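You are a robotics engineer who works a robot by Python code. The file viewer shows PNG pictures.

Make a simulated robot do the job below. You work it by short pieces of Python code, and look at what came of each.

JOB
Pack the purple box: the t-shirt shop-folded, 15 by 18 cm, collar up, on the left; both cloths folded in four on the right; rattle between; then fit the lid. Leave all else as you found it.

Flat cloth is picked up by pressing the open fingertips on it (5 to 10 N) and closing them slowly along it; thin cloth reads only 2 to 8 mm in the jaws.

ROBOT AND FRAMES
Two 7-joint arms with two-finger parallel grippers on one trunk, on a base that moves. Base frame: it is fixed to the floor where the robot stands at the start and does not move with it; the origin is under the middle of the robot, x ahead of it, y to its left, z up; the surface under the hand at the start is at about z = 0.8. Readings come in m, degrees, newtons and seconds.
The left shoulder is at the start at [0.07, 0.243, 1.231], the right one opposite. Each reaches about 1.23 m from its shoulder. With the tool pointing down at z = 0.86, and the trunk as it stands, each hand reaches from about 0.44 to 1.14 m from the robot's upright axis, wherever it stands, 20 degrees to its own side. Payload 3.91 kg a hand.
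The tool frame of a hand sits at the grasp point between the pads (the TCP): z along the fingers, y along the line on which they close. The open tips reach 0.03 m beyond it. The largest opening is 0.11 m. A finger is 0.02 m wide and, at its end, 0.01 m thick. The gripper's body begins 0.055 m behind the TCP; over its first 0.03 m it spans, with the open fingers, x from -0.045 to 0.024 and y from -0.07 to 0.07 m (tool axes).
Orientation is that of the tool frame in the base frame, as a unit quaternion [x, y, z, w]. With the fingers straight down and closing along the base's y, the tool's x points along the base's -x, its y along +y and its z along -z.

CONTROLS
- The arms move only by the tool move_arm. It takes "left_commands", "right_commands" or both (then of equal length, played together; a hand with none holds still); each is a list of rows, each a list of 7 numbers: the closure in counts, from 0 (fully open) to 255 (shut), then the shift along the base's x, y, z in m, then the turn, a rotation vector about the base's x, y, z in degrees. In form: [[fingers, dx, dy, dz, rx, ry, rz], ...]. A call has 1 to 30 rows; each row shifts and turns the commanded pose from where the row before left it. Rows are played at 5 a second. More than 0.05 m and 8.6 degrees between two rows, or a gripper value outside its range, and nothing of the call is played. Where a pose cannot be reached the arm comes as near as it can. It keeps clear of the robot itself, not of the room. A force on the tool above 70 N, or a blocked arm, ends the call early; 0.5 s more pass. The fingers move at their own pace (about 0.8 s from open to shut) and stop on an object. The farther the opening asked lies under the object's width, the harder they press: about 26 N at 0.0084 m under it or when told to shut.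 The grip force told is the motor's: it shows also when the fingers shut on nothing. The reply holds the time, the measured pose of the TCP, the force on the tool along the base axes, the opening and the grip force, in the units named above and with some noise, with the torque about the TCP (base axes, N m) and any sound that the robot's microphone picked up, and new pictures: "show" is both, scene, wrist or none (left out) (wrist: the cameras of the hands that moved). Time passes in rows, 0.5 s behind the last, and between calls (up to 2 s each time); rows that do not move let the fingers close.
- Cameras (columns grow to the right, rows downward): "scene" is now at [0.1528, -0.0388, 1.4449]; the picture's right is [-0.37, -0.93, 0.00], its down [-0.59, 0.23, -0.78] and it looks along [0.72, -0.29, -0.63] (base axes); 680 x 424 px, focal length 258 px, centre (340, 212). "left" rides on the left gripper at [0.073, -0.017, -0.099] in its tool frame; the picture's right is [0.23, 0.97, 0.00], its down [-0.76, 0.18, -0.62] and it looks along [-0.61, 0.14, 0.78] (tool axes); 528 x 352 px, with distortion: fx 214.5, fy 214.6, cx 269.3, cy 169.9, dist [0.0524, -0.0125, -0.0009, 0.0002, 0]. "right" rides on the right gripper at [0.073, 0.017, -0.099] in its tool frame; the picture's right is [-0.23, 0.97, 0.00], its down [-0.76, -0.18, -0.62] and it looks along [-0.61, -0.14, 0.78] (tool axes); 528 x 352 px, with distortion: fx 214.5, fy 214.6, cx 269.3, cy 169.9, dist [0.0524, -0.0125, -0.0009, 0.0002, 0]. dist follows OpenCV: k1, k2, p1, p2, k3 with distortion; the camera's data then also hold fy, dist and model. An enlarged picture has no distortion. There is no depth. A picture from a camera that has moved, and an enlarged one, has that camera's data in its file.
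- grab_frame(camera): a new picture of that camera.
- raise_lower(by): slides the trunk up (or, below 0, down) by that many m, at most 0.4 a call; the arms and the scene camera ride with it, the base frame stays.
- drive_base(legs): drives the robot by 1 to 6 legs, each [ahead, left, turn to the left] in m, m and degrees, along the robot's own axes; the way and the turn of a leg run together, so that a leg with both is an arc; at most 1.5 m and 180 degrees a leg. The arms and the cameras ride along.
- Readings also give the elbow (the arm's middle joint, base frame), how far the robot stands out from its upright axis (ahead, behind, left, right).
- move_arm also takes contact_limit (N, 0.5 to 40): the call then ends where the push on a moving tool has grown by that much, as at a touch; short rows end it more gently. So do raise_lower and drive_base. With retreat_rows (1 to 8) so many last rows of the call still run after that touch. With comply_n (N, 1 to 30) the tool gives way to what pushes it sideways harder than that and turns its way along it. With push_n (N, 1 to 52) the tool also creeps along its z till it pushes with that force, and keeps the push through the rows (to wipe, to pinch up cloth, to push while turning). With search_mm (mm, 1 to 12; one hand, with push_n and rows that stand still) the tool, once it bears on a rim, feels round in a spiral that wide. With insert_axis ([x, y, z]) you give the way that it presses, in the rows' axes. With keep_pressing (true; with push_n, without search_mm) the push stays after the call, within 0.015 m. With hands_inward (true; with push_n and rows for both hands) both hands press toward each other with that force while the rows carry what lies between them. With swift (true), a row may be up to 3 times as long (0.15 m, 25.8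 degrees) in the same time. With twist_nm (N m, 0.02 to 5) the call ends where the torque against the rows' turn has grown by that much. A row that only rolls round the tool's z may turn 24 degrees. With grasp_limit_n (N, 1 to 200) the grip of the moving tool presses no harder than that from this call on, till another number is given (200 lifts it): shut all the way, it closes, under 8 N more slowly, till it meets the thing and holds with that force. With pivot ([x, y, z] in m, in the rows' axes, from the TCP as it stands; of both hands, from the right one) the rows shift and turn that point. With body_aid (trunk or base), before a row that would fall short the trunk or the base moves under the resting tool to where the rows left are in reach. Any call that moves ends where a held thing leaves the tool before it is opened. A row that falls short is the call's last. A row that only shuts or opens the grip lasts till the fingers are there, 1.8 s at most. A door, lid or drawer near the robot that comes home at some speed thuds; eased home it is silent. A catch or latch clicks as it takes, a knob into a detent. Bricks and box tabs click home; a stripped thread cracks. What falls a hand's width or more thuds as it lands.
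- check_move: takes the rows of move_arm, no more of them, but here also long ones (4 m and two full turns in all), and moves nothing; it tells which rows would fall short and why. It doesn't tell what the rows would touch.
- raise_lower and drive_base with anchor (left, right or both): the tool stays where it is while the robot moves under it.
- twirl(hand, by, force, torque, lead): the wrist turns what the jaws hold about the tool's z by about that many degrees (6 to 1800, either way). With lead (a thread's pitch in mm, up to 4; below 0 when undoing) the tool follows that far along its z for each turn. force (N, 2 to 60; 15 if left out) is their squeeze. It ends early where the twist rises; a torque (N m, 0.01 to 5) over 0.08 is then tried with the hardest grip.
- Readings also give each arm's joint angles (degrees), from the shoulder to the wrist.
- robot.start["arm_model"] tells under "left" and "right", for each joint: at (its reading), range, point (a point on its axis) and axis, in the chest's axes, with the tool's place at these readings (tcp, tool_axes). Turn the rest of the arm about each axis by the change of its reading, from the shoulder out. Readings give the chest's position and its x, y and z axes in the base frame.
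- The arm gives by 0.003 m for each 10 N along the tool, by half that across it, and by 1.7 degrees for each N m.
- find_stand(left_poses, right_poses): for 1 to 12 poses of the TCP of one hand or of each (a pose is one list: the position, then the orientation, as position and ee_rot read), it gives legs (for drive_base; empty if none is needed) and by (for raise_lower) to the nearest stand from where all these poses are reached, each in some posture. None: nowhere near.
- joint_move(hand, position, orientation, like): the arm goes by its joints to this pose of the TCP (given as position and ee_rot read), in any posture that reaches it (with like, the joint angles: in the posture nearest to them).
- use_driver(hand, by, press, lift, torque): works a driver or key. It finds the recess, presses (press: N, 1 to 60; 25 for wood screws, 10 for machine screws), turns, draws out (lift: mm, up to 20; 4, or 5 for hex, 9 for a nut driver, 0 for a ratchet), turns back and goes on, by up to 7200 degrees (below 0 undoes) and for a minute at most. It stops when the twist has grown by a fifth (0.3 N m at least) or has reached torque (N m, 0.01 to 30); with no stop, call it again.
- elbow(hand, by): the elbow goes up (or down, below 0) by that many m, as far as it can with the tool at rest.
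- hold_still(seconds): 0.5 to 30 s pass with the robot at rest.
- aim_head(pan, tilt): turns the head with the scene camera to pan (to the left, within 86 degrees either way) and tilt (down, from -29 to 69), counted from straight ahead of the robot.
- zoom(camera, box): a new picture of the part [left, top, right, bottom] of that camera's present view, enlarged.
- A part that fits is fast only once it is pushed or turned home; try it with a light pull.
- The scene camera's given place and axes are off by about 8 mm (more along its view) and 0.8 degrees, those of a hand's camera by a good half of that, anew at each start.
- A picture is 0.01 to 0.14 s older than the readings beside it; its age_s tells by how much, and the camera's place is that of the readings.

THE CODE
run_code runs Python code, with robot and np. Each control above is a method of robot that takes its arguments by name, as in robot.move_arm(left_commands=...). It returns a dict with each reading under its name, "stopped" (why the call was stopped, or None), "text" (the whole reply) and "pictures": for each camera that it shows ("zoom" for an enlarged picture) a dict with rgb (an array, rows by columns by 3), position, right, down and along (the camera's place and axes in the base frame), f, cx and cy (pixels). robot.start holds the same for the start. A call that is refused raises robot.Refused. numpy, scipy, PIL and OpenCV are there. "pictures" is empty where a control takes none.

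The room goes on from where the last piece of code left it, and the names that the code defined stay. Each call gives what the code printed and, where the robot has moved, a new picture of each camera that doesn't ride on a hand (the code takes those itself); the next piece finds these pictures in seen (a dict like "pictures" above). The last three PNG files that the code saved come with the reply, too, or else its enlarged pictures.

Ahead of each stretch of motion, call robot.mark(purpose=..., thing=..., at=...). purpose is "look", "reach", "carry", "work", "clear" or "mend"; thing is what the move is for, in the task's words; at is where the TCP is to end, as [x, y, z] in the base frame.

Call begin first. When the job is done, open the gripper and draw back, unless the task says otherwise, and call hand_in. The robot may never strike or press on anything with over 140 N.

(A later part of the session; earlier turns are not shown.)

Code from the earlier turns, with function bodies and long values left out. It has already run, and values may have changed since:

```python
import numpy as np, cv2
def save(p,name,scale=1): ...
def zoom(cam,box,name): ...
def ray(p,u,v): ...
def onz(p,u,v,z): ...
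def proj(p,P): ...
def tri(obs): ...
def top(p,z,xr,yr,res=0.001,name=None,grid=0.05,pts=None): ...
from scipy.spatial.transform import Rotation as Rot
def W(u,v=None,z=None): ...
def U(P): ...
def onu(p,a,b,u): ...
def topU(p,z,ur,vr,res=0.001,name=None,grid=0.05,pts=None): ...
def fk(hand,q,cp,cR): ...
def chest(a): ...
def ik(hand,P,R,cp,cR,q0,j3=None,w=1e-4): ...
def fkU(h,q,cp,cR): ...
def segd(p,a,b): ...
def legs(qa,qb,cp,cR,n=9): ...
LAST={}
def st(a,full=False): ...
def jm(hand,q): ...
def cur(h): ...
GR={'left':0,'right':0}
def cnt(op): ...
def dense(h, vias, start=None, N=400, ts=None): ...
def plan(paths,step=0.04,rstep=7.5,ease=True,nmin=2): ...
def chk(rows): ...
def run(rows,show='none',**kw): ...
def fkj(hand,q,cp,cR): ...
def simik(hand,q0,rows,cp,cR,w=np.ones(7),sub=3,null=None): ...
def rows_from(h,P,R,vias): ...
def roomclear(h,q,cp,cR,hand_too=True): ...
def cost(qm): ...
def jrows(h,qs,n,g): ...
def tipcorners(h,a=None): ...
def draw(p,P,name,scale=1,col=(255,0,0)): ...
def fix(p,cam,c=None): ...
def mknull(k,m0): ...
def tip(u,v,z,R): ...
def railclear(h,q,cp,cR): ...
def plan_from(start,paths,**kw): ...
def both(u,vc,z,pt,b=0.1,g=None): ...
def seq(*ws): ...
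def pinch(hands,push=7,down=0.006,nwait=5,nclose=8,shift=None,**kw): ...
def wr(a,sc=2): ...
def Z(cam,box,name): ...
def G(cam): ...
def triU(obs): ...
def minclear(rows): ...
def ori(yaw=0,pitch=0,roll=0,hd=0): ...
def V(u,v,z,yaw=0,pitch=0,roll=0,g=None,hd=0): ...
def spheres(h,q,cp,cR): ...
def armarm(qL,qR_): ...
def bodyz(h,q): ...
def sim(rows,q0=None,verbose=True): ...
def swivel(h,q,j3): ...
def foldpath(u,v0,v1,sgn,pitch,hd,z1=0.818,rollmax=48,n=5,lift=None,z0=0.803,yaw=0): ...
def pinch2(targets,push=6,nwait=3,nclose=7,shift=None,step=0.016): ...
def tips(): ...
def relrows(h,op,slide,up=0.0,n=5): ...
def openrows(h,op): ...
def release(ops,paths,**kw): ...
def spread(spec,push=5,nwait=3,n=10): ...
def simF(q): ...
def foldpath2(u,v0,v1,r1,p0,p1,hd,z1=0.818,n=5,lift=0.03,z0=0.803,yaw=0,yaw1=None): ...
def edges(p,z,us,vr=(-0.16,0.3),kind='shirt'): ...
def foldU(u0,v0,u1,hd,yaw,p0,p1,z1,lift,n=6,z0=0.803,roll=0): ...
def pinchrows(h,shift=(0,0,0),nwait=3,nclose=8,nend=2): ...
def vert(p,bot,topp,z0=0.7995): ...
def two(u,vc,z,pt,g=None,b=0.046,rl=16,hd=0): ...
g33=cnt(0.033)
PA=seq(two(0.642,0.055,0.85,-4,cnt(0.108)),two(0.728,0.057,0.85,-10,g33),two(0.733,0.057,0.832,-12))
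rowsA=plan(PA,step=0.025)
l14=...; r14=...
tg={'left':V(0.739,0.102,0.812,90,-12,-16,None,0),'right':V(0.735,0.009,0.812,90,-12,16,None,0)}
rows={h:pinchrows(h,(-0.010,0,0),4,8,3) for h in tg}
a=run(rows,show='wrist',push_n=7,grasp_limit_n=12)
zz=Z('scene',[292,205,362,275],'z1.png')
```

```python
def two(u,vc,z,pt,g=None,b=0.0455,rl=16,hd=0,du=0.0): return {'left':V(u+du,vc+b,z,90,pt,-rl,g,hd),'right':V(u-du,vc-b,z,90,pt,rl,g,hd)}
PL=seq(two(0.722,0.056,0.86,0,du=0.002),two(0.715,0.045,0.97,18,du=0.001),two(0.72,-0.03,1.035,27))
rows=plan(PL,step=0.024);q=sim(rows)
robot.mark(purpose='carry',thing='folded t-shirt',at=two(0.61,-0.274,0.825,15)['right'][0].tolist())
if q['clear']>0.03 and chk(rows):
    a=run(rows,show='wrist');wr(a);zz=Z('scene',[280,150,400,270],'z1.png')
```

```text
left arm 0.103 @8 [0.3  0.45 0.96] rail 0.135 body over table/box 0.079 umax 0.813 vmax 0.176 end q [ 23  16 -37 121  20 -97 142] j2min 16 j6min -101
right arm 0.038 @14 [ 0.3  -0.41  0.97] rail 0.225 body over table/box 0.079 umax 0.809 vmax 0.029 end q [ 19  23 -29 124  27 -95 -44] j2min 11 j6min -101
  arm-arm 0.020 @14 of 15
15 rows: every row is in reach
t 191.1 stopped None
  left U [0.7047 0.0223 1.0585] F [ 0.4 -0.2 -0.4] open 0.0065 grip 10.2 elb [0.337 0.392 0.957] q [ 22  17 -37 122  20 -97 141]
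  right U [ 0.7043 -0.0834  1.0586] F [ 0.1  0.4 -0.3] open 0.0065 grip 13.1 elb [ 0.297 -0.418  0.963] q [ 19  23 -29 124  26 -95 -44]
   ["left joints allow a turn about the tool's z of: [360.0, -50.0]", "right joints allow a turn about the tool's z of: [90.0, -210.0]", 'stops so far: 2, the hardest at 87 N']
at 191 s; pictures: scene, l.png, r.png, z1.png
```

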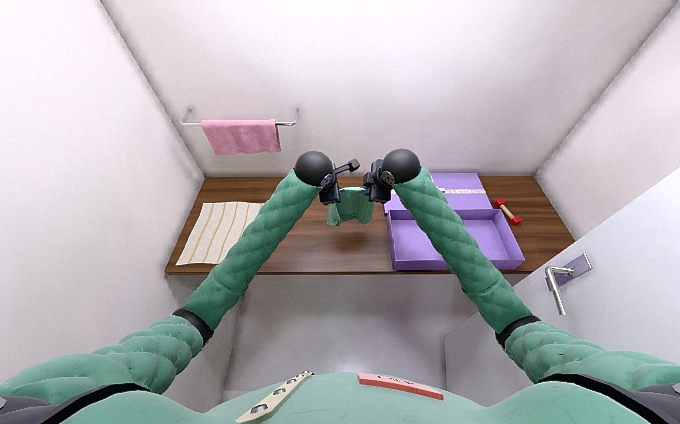

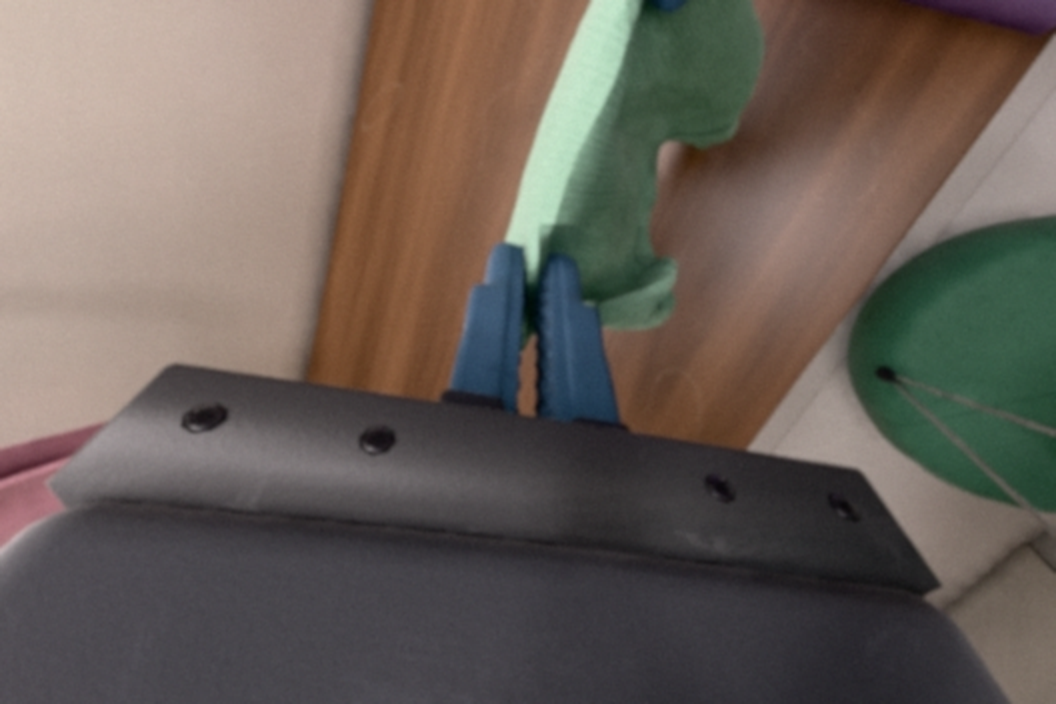

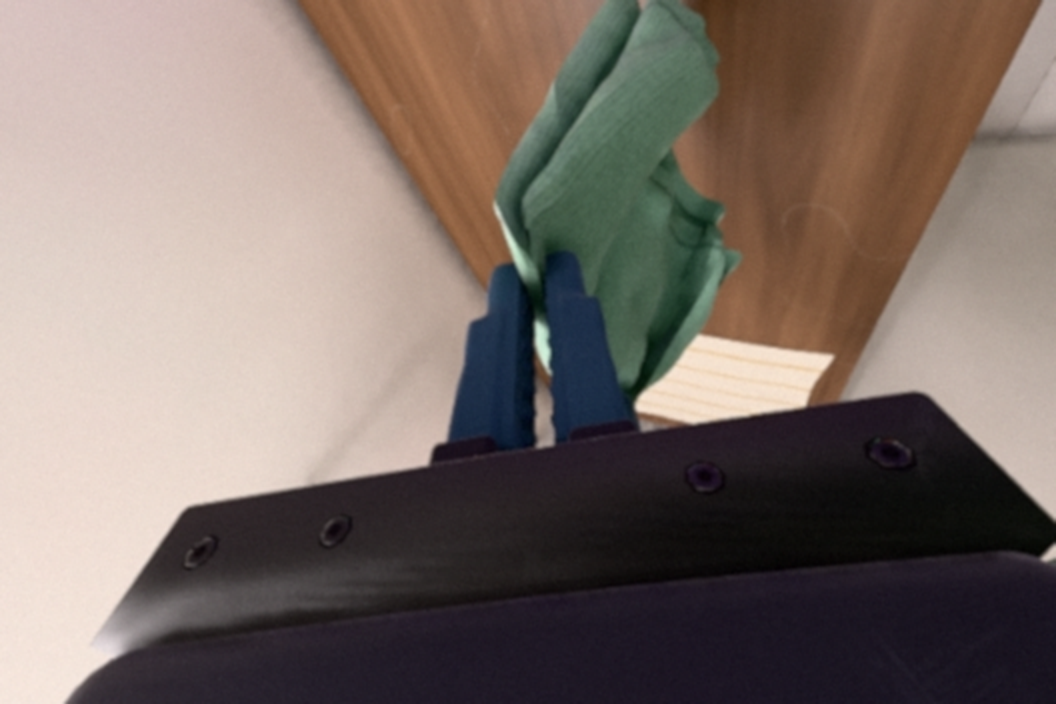

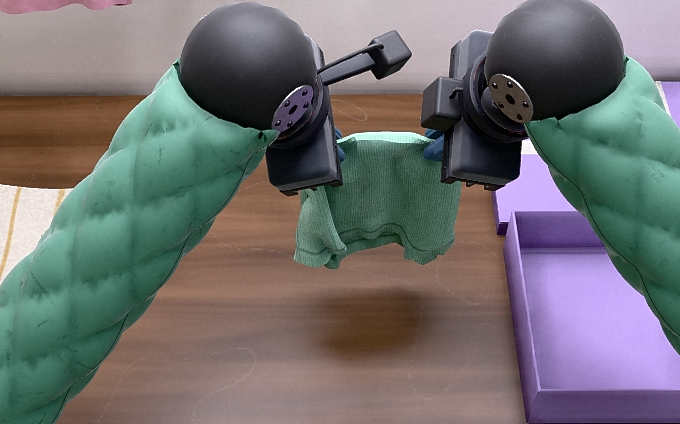

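```python
l15=fix(a['pictures']['left'],'left');r15=fix(a['pictures']['right'],'right')
print('hem R',triU([(zz,425,264),(l15,703/2,147/2)]),'hem L',triU([(zz,296,261),(r15,738/2,255/2)]),triU([(zz,332,268),(r15,722/2,205/2)]))
cp,cR=chest(LAST)
for j3 in (-16,-10,-5):
    qq=swivel('right',LAST['right_joint angles'],j3);print(qq.round(),fkU('right',qq,cp,cR)[2][3])
    PM=seq(two(0.722,-0.12,1.052,28),two(0.725,-0.272,1.05,28),two(0.728,-0.274,1.0,28));sim(plan(PM),{'right':qq})
```

```text
hem R (array([ 0.6961, -0.0669,  0.8834]), [0.0106, 0.0106]) hem L (array([0.6796, 0.0468, 0.9057]), [0.0058, 0.0058]) (array([0.6867, 0.0144, 0.8913]), [0.0006, 0.0006])
[  11.    6.  -16.  124.   15. -102.  -62.] [ 0.2468 -0.2682  0.9115]
left arm 0.173 @0 [0.34 0.38 0.96] rail 0.225 body over table/box 0.168 umax 0.744 vmax 0.073 end q [ 28  -2 -51 103   6 -93 150] j2min -3 j6min -99
right arm 0.050 @8 [ 0.21 -0.4   0.93] rail 0.320 body over table/box 0.168 umax 0.744 vmax -0.068 end q [  6  18   5 120  33 -96 -77] j2min 6 j6min -103
  arm-arm 0.020 @0 of 11
[   9.   -4.  -10.  124.    8. -104.  -73.] [ 0.2286 -0.1832  0.9062]
left arm 0.173 @0 [0.34 0.38 0.96] rail 0.225 body over table/box 0.168 umax 0.744 vmax 0.073 end q [ 28  -2 -51 103   6 -93 150] j2min -3 j6min -99
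right arm 0.104 @8 [ 0.23 -0.32  0.92] rail 0.320 body over table/box 0.168 umax 0.744 vmax -0.068 end q [   7   10   11  120   28 -100  -85] j2min -2 j6min -106
  arm-arm 0.020 @0 of 11
[   8.  -12.   -5.  124.    1. -105.  -82.] [ 0.218  -0.109   0.9145]
left arm 0.173 @0 [0.34 0.38 0.96] rail 0.225 body over table/box 0.168 umax 0.744 vmax 0.073 end q [ 28  -2 -51 103   6 -93 150] j2min -3 j6min -99
right arm 0.137 @10 [ 0.22 -0.26  0.9 ] rail 0.320 body over table/box 0.168 umax 0.744 vmax -0.068 end q [   9    2   16  120   22 -104  -92] j2min -10 j6min -109
  arm-arm 0.020 @0 of 11
at 191 s; pictures: none, as the robot has not moved
```

```python
a=st(robot.elbow(hand='right',by=-0.056))
PM=seq(two(0.722,-0.12,1.052,30),two(0.727,-0.268,1.048,36),two(0.735,-0.274,0.985,38))
rows=plan(PM,step=0.03);q=sim(rows)
PD=seq(two(0.748,-0.274,0.966,38),two(0.70,-0.274,0.943,40),two(0.646,-0.274,0.90,38),two(0.619,-0.274,0.857,27),two(0.61,-0.274,0.826,14))
sim(plan_from(two(0.735,-0.274,0.985,38),PD,step=0.018),q)
if not a['stopped'] and q['clear']>0.03 and chk(rows):
    a=run(rows,show='wrist');wr(a);zz=Z('scene',[360,170,480,280],'z1.png')
```

```text
t 193.1 stopped None
  left U [0.705  0.0236 1.0578] F [ 0.4 -0.5 -0.5] open 0.0065 grip 10.5 elb [0.337 0.393 0.957] q [ 22  17 -37 122  20 -97 141]
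  right U [ 0.7046 -0.0823  1.0582] F [-0.   0.4  0. ] open 0.0065 grip 13.4 elb [ 0.243 -0.253  0.908] q [  11    4  -15  124   13 -102  -64]
   ['stops so far: 2, the hardest at 87 N']
left arm 0.168 @0 [0.34 0.38 0.96] rail 0.222 body over table/box 0.137 umax 0.736 vmax 0.079 end q [ 27  -1 -54 103  -4 -85 153] j2min -1 j6min -97
right arm 0.077 @14 [ 0.15 -0.36  0.91] rail 0.317 body over table/box 0.137 umax 0.735 vmax -0.062 end q [  1  14   7 121  29 -84 -81] j2min 4 j6min -102
  arm-arm 0.014 @14 of 15
left arm 0.226 @4 [0.35 0.24 0.95] rail 0.382 body over table/box 0.045 umax 0.745 vmax -0.153 end q [ 17   2 -55  99  11 -86 151] j2min 0 j6min -86
right arm 0.046 @21 [ 0.06 -0.38  0.92] rail 0.512 body over table/box 0.029 umax 0.745 vmax -0.290 end q [ -9  17   5 116  34 -92 -83] j2min 12 j6min -92
  arm-arm 0.013 @5 of 22
15 rows: every row is in reach
t 197.6 stopped None
  left U [ 0.7166 -0.2221  1.0073] F [ 0.1 -0.5 -0.6] open 0.0065 grip 10.3 elb [0.37  0.225 0.957] q [ 26   0 -54 103  -4 -86 153]
  right U [ 0.7175 -0.3261  1.0079] F [-0.2  0.4 -0.1] open 0.0065 grip 13.5 elb [ 0.159 -0.358  0.909] q [  2  14   8 121  28 -85 -81]
   ["left joints allow a turn about the tool's z of: [360.0, -30.0]", "right joints allow a turn about the tool's z of: [60.0, -150.0]", 'stops so far: 2, the hardest at 87 N']
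at 198 s; pictures: scene, l.png, r.png, z1.png
```

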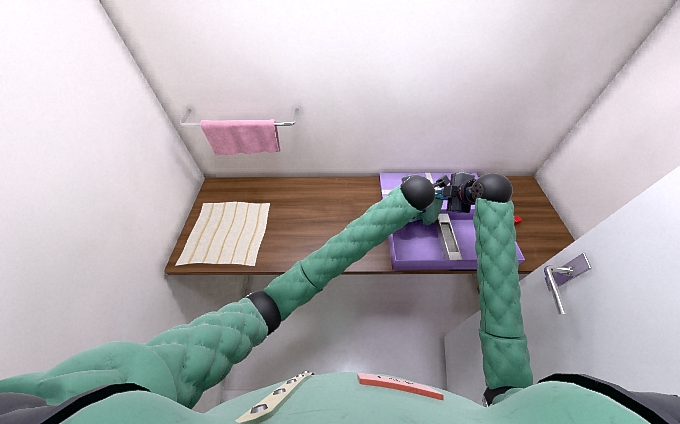

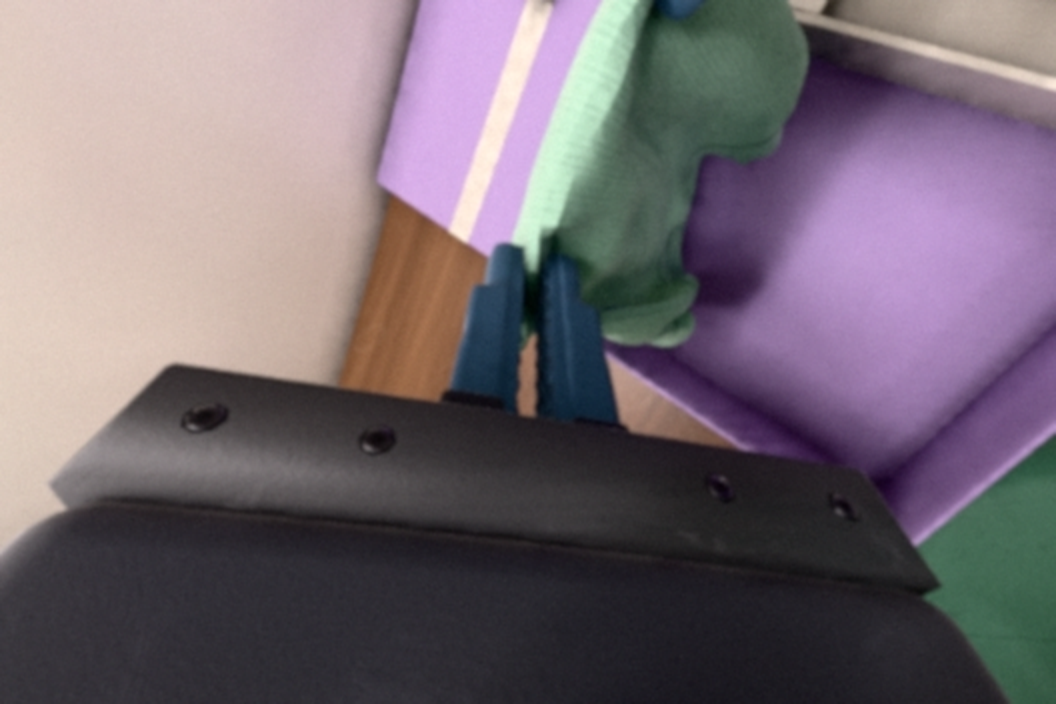

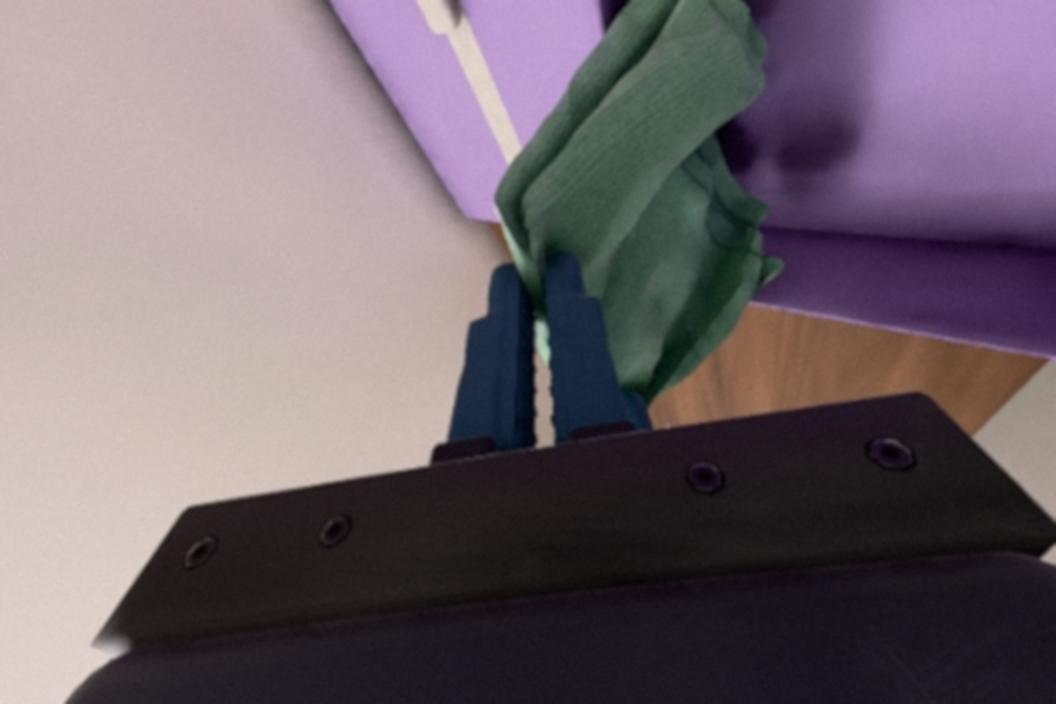

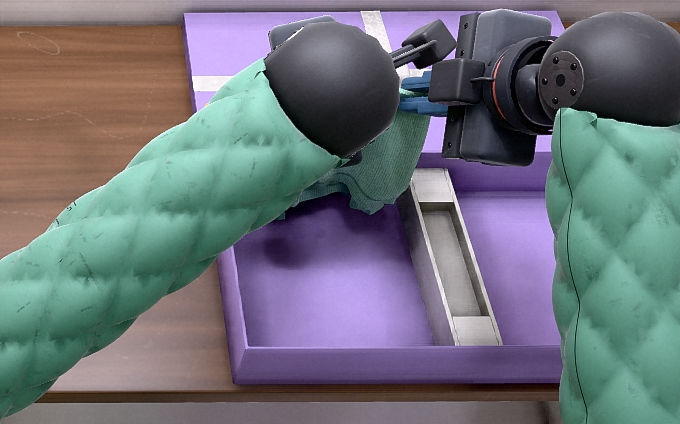

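```python
PD=seq(two(0.756,-0.274,0.968,38),two(0.735,-0.274,0.955,40),two(0.698,-0.274,0.938,42),two(0.65,-0.274,0.897,40))
rows=plan(PD,step=0.016);q=sim(rows)
if q['clear']>0.03 and chk(rows):
    a=run(rows,show='wrist');wr(a);zz=Z('scene',[360,170,480,280],'z1.png')
```

```text
left arm 0.221 @5 [0.34 0.24 0.94] rail 0.378 body over table/box 0.046 umax 0.753 vmax -0.155 end q [ 18   3 -60 105 -13 -80 159] j2min 0 j6min -84
right arm 0.080 @0 [ 0.16 -0.36  0.91] rail 0.509 body over table/box 0.050 umax 0.753 vmax -0.290 end q [-13  11  10 124  28 -72 -86] j2min 11 j6min -84
  arm-arm 0.013 @7 of 13
13 rows: every row is in reach
t 201.1 stopped None
  left U [ 0.63   -0.2227  0.9197] F [ 0.4 -0.5 -0.3] open 0.0065 grip 10.3 elb [0.248 0.223 0.908] q [ 12  -1 -55 104 -16 -78 152]
  right U [ 0.6298 -0.3263  0.9188] F [-0.2  0.8 -0.1] open 0.0065 grip 12.1 elb [ 0.026 -0.337  0.907] q [-12  12  10 124  28 -71 -85]
   ["left joints allow a turn about the tool's z of: [360.0, -20.0]", "right joints allow a turn about the tool's z of: [50.0, -210.0]", 'stops so far: 2, the hardest at 87 N']
at 201 s; pictures: scene, l.png, r.png, z1.png
```

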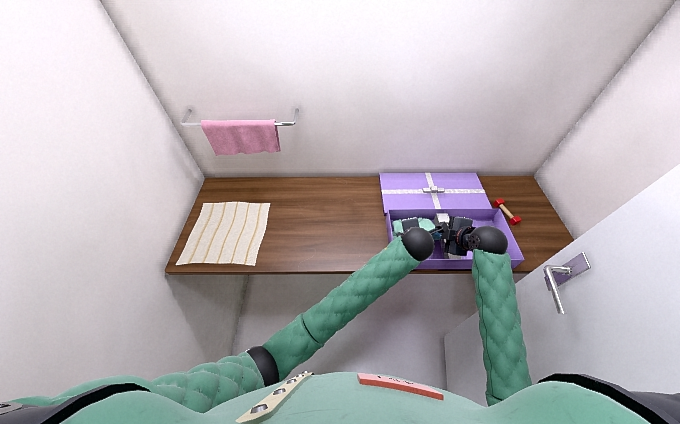

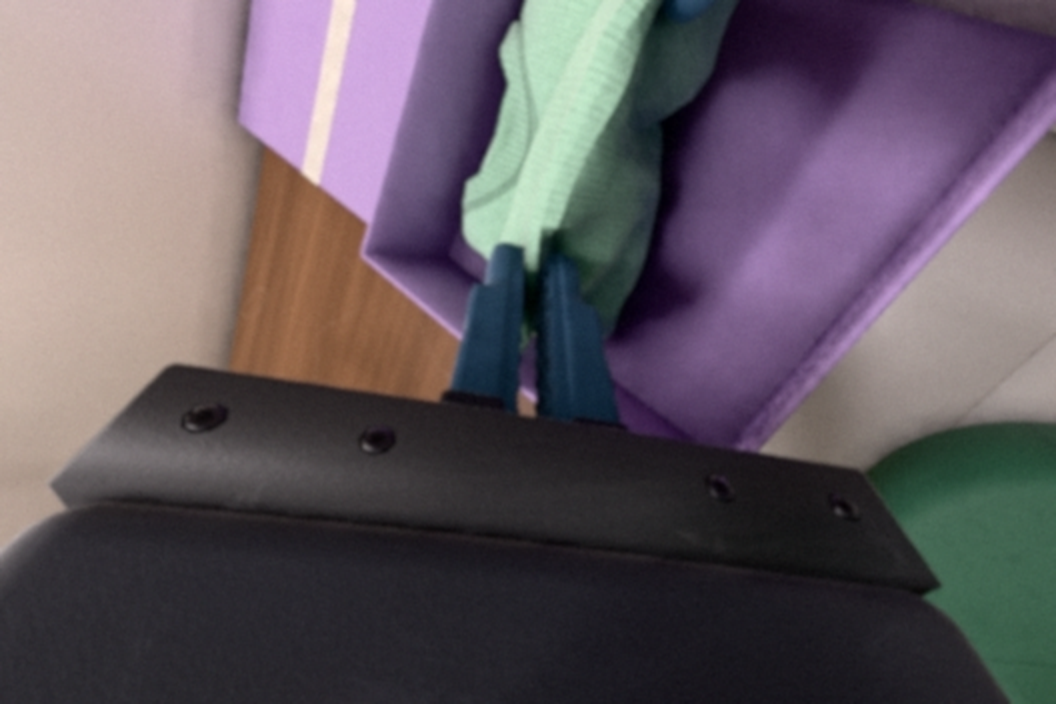

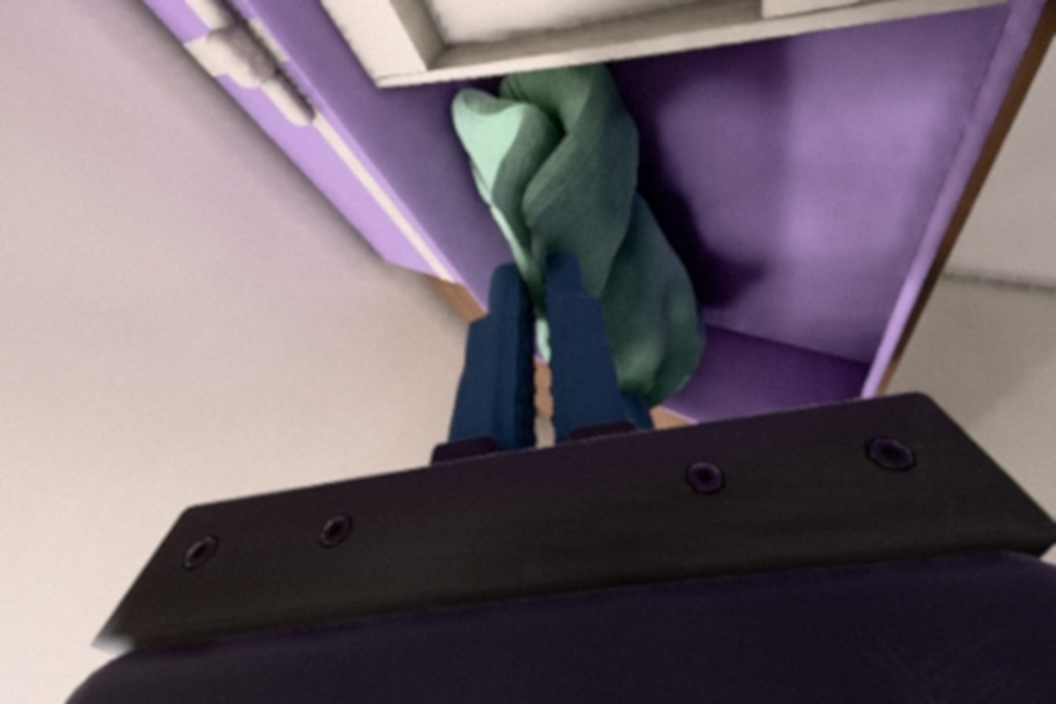

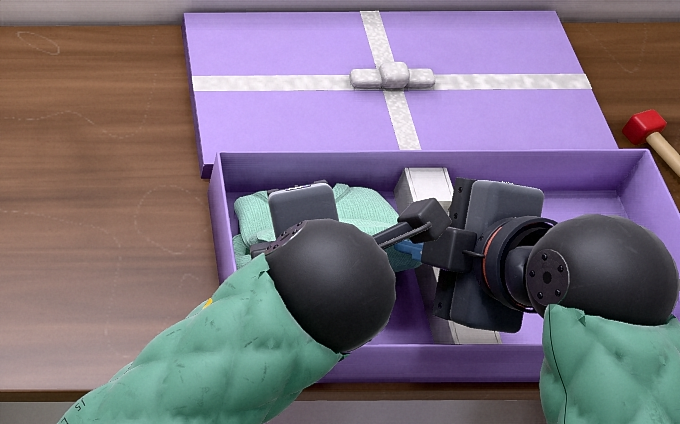

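```python
print(tips())
z=Z('scene',[360,170,480,280],'z.png')
l=G('left'); r=G('right')
from PIL import Image
Image.fromarray(l['rgb']).resize((1056,704)).save('l.png'); Image.fromarray(r['rgb']).resize((1056,704)).save('r.png')
```

```text
left tip [ 0.6494 -0.229   0.8976]
right tip [ 0.6492 -0.32    0.8968]
None
at 201 s; pictures: z.png, l.png, r.png
```

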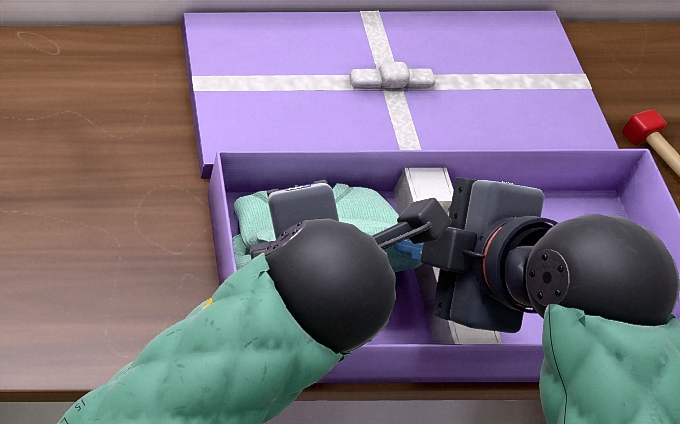

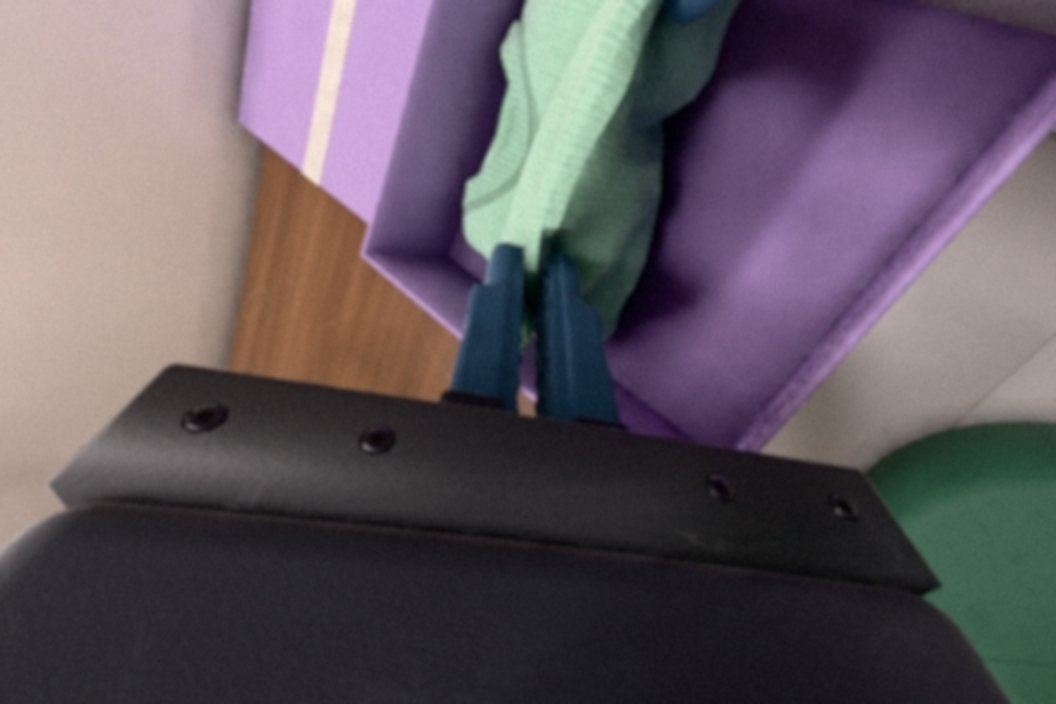

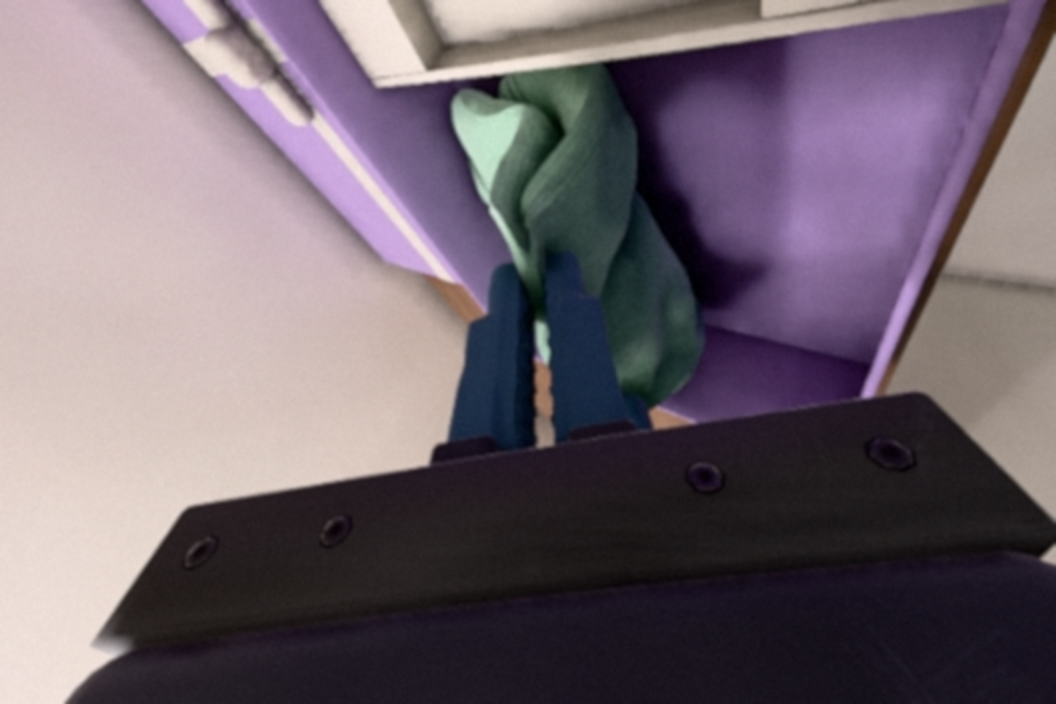

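```python
z=Z('scene',[395,205,445,245],'z.png')
z2=Z('left',[190,0,400,190],'l.png')
z3=Z('right',[190,0,400,210],'r.png')
```

```text
at 201 s; pictures: z.png, l.png, r.png
```

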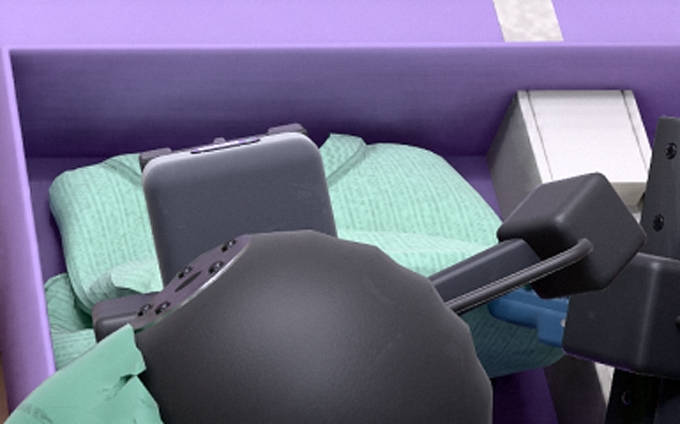

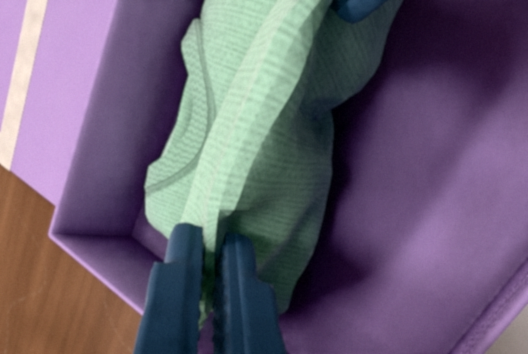

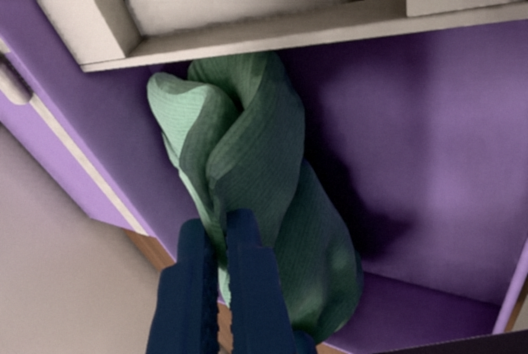

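```python
print(triU([(z,335,135),(z2,190,18)]))
print(triU([(z,108,157),(z2,147,172)]))
print(triU([(z,490,205),(z3,152,78)]))
```

```text
(array([ 0.7927, -0.3178,  0.7895]), [0.0001, 0.0001])
(array([ 0.7704, -0.2245,  0.807 ]), [0.0002, 0.0002])
(array([ 0.7315, -0.3508,  0.8309]), [0.0008, 0.0008])
at 201 s; pictures: none, as the robot has not moved
```

```python
robot.mark(purpose="carry",thing="t-shirt",at=W(0.61,-0.274,0.85).tolist())
rows=plan(seq(two(0.619,-0.274,0.857,27),two(0.61,-0.274,0.826,14)),step=0.016)
s=sim(rows)
if s['clear']>0.02:
    a=run(rows,show='wrist'); wr(a)
    z=Z('scene',[380,195,460,265],'z.png')
```

```text
left arm 0.292 @1 [0.24 0.22 0.91] rail 0.449 body over table/box 0.045 umax 0.652 vmax -0.153 end q [ 12  -2 -49  99   6 -87 143] j2min -2 j6min -87
right arm 0.046 @7 [ 0.06 -0.39  0.92] rail 0.577 body over table/box 0.029 umax 0.652 vmax -0.292 end q [ -8  17   5 116  33 -92 -83] j2min 12 j6min -92
  arm-arm 0.015 @0 of 8
t 204.1 stopped None
  left U [ 0.6033 -0.2201  0.8537] F [ 0.1 -0.4  0.8] open 0.0065 grip 10.1 elb [0.248 0.21  0.909] q [ 12  -2 -49  99   6 -87 143]
  right U [ 0.6029 -0.3278  0.8539] F [-0.4  0.1  0.6] open 0.0062 grip 12.0 elb [ 0.066 -0.382  0.914] q [ -8  17   5 116  33 -93 -83]
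   ["left joints allow a turn about the tool's z of: [360.0, -10.0]", "right joints allow a turn about the tool's z of: [80.0, -120.0]", 'stops so far: 2, the hardest at 87 N']
at 204 s; pictures: scene, l.png, r.png, z.png
```

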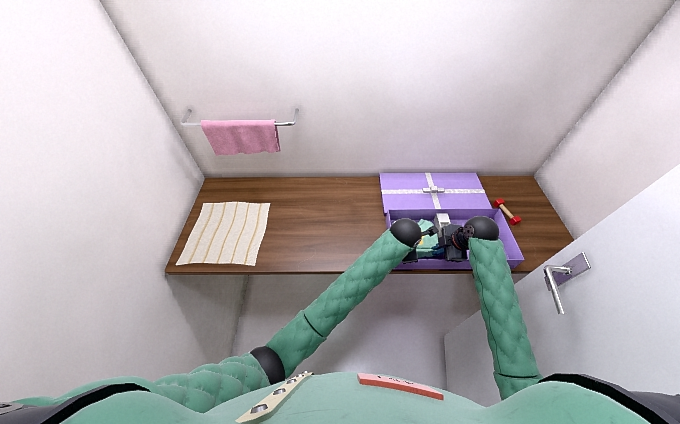

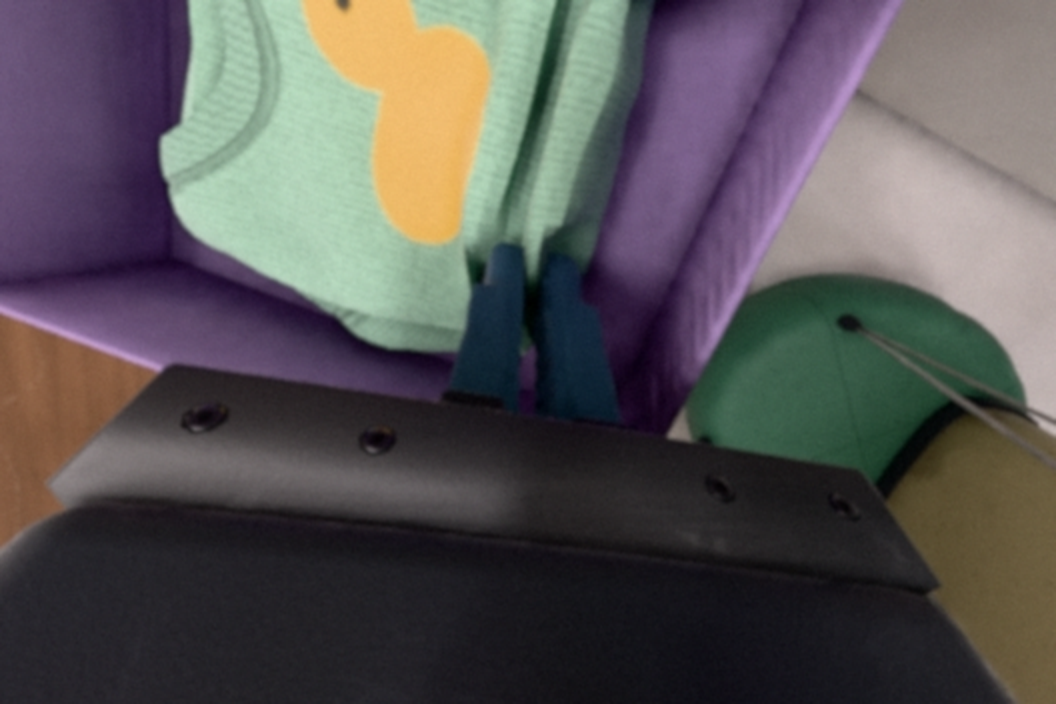

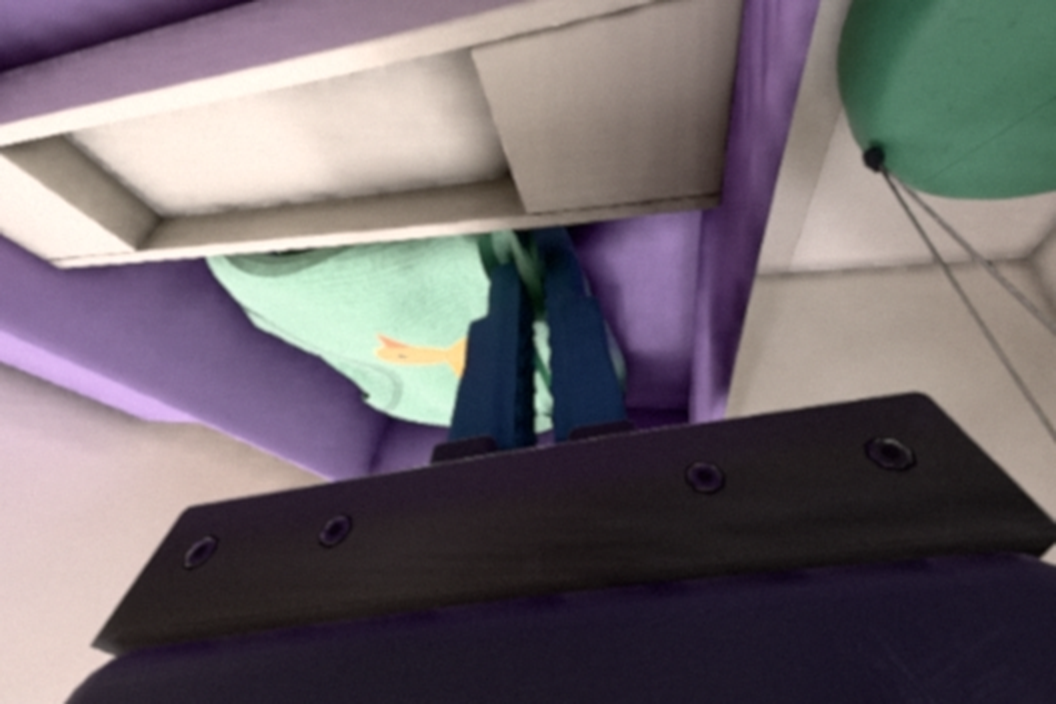

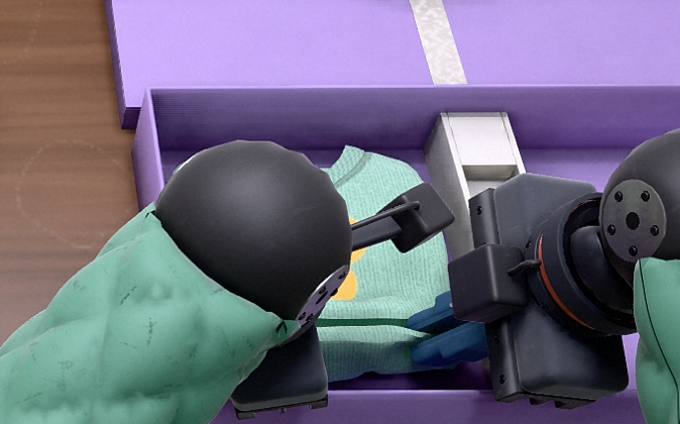

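```python
l=G('left')
t=topU(l,0.812,(0.55,0.79),(-0.40,-0.16),0.0004,'t.png')
z=Z('scene',[410,232,450,262],'z.png')
```

```text
at 204 s; pictures: t.png, z.png
```

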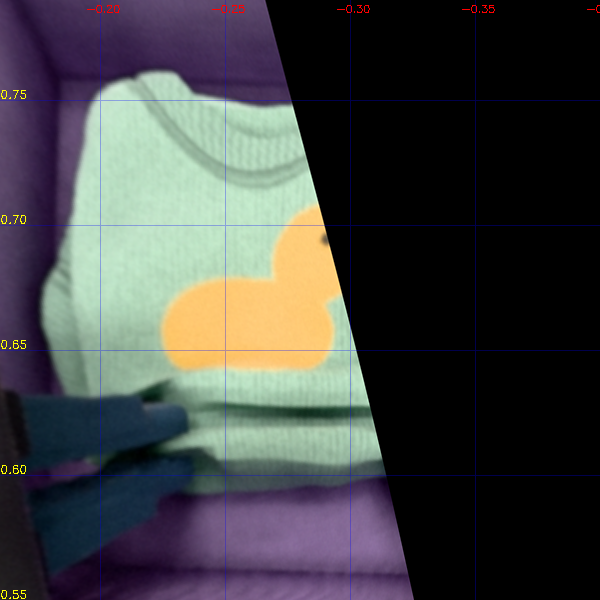

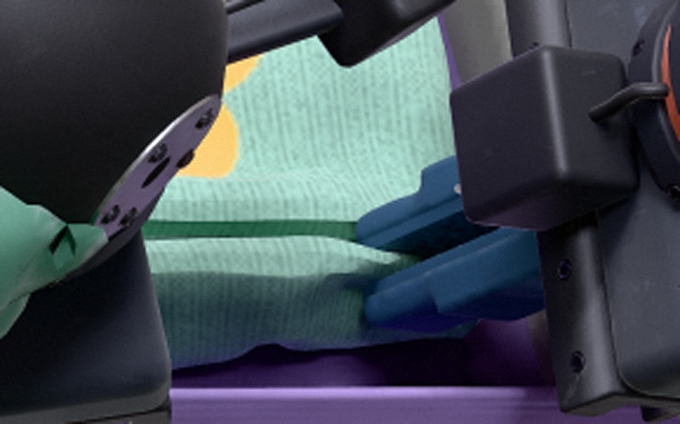

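```python
g24=round(cnt(0.023))
robot.mark(purpose="clear",thing="t-shirt",at=W(0.60,-0.274,0.97).tolist())
# open a little, then rise while easing toward the front so the far fingers tip the fold forward
r0={h:[[g24,0,0,0,0,0,0]] for h in('left','right')}
sv=dict(GR); GR['left']=GR['right']=g24
r1=plan(seq(two(0.603,-0.274,0.841,7,g24),two(0.594,-0.274,0.872,7,g24),two(0.594,-0.274,0.93,12,g24)),step=0.025)
GR.update(sv)
rows={h:r0[h]+r1[h] for h in r0}
s=sim(rows)
# finger clearance to the front wall along the path
def fingerwall(h,rows):
    p,R=cur(h);out=[]
    for r in rows:
        p=p+np.array(r[1:4]);R=Rot.from_rotvec(np.radians(r[4:7])).as_matrix()@R
        pts=[]
        for zz,th in[(0.03,0.010),(0.012,0.011),(0.008,0.016),(-0.01,0.019),(-0.03,0.022),(-0.05,0.026)]:
            for x in(-0.01,0.01):
                for sg in(-1,1): pts.append(U(p+R@np.array([x,sg*(0.0115+th),zz])))
        pts=np.array(pts);m=pts[:,2]<0.870
        out.append(round(pts[m,0].min()-0.566,4) if m.any() else None)
    return out
from scipy.spatial.transform import Rotation as Rot
print(fingerwall('left',rows['left']),fingerwall('right',rows['right']))
```

```text
left arm 0.296 @0 [0.24 0.21 0.91] rail 0.431 body over table/box 0.045 umax 0.657 vmax -0.153 end q [  15   -5  -48  108    9 -100  145] j2min -4 j6min -100
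right arm 0.029 @7 [ 0.09 -0.41  0.92] rail 0.568 body over table/box 0.029 umax 0.657 vmax -0.301 end q [  -5   20    7  125   38 -105  -77] j2min 16 j6min -105
  arm-arm 0.024 @0 of 8
[np.float64(0.0053), np.float64(0.0049), np.float64(0.0028), np.float64(0.0029), None, None, None, None] [np.float64(0.0049), np.float64(0.0046), np.float64(0.0027), np.float64(0.0029), None, None, None, None]
at 204 s; pictures: none, as the robot has not moved
```

```python
sv=dict(GR); GR['left']=GR['right']=g24
r1=plan(seq(two(0.604,-0.274,0.841,8,g24),two(0.596,-0.274,0.872,9,g24),two(0.604,-0.268,0.925,18,g24)),step=0.025)
GR.update(sv)
rows={h:r0[h]+r1[h] for h in r0}
s=sim(rows); print(fingerwall('right',rows['right']))
if s['clear']>0.028:
    a=run(rows,show='wrist',grasp_limit_n=200); wr(a)
    z=Z('scene',[380,195,460,265],'z.png')
```

```text
left arm 0.296 @0 [0.24 0.21 0.91] rail 0.432 body over table/box 0.045 umax 0.656 vmax -0.148 end q [ 14  -3 -50 109   4 -96 145] j2min -3 j6min -96
right arm 0.040 @3 [ 0.08 -0.4   0.92] rail 0.565 body over table/box 0.029 umax 0.656 vmax -0.293 end q [ -7  17   8 126  34 -99 -79] j2min 16 j6min -101
  arm-arm 0.023 @6 of 7
[np.float64(0.0049), np.float64(0.0045), np.float64(0.0075), np.float64(0.0093), None, None, None]
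t 207.0 stopped None
  left U [ 0.5948 -0.2144  0.9517] F [ 0.3  0.2 -0.2] open 0.0226 grip 0.0 elb [0.265 0.206 0.916] q [ 14  -3 -50 108   5 -96 145]
  right U [ 0.5952 -0.3219  0.9523] F [ 0.   0.  -0.2] open 0.0224 grip 0.1 elb [ 0.079 -0.388  0.916] q [ -7  17   8 126  34 -99 -79]
   ["left joints allow a turn about the tool's z of: [360.0, -10.0]", "right joints allow a turn about the tool's z of: [80.0, -130.0]", 'stops so far: 2, the hardest at 87 N']
at 207 s; pictures: scene, l.png, r.png, z.png
```

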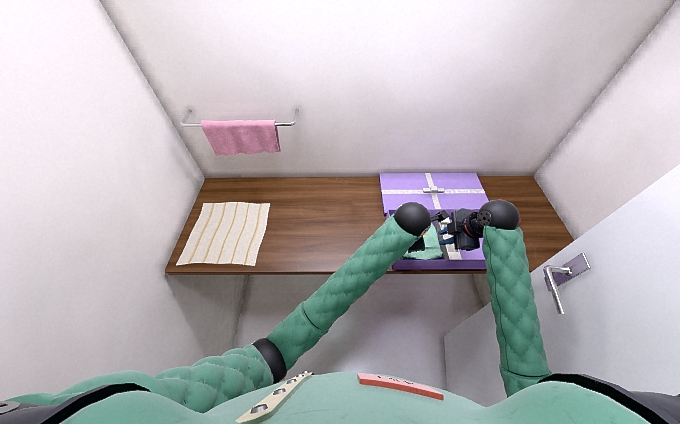

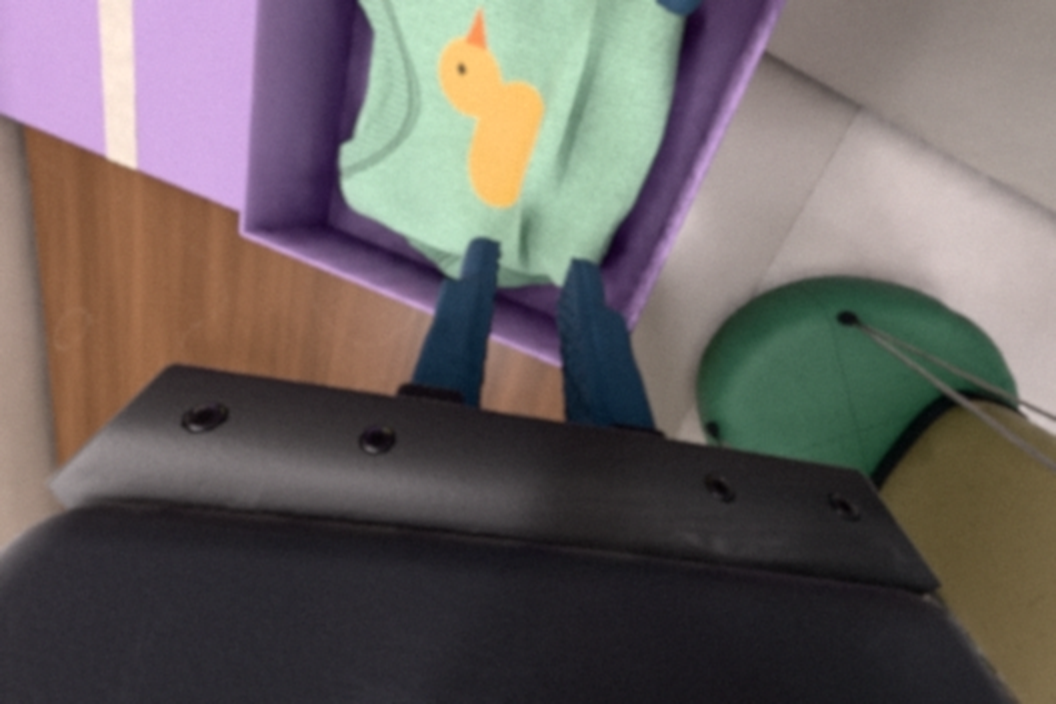

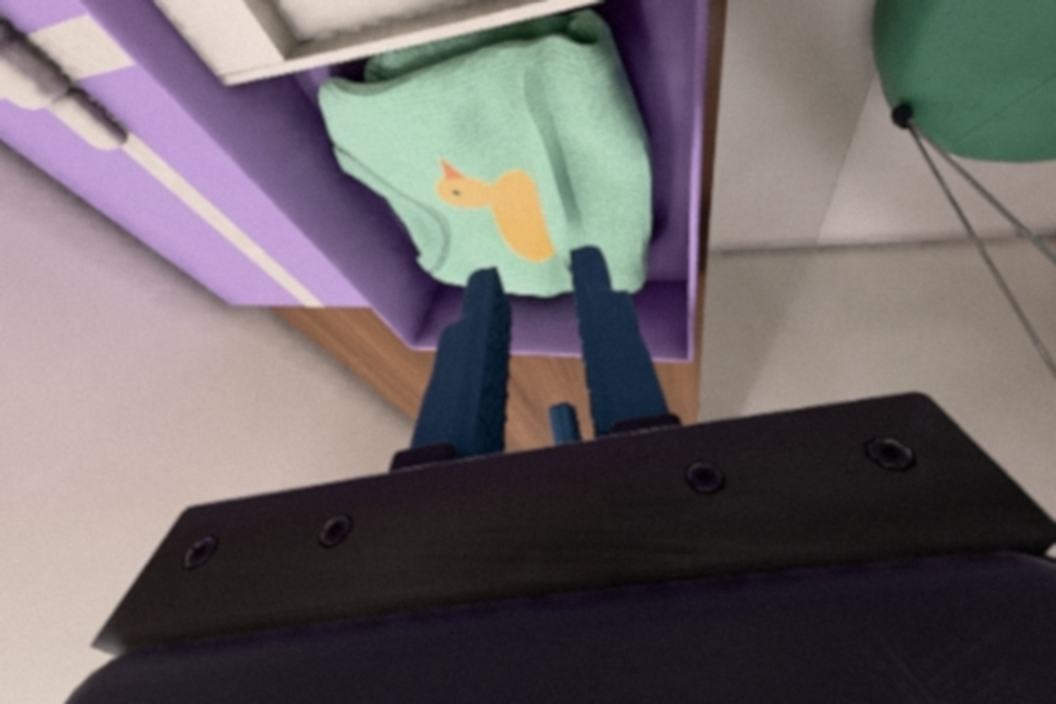

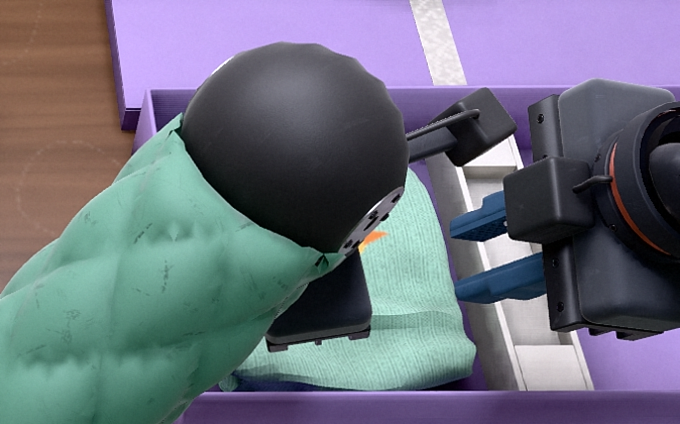

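```python
l=G('left');r=G('right')
t=topU(l,0.818,(0.55,0.79),(-0.40,-0.16),0.0004,'t.png')
t=topU(r,0.818,(0.55,0.79),(-0.40,-0.16),0.0004,'t2.png')
zp=Z('scene',[175,100,310,170],'z.png')
```

```text
at 207 s; pictures: t.png, t2.png, z.png
```

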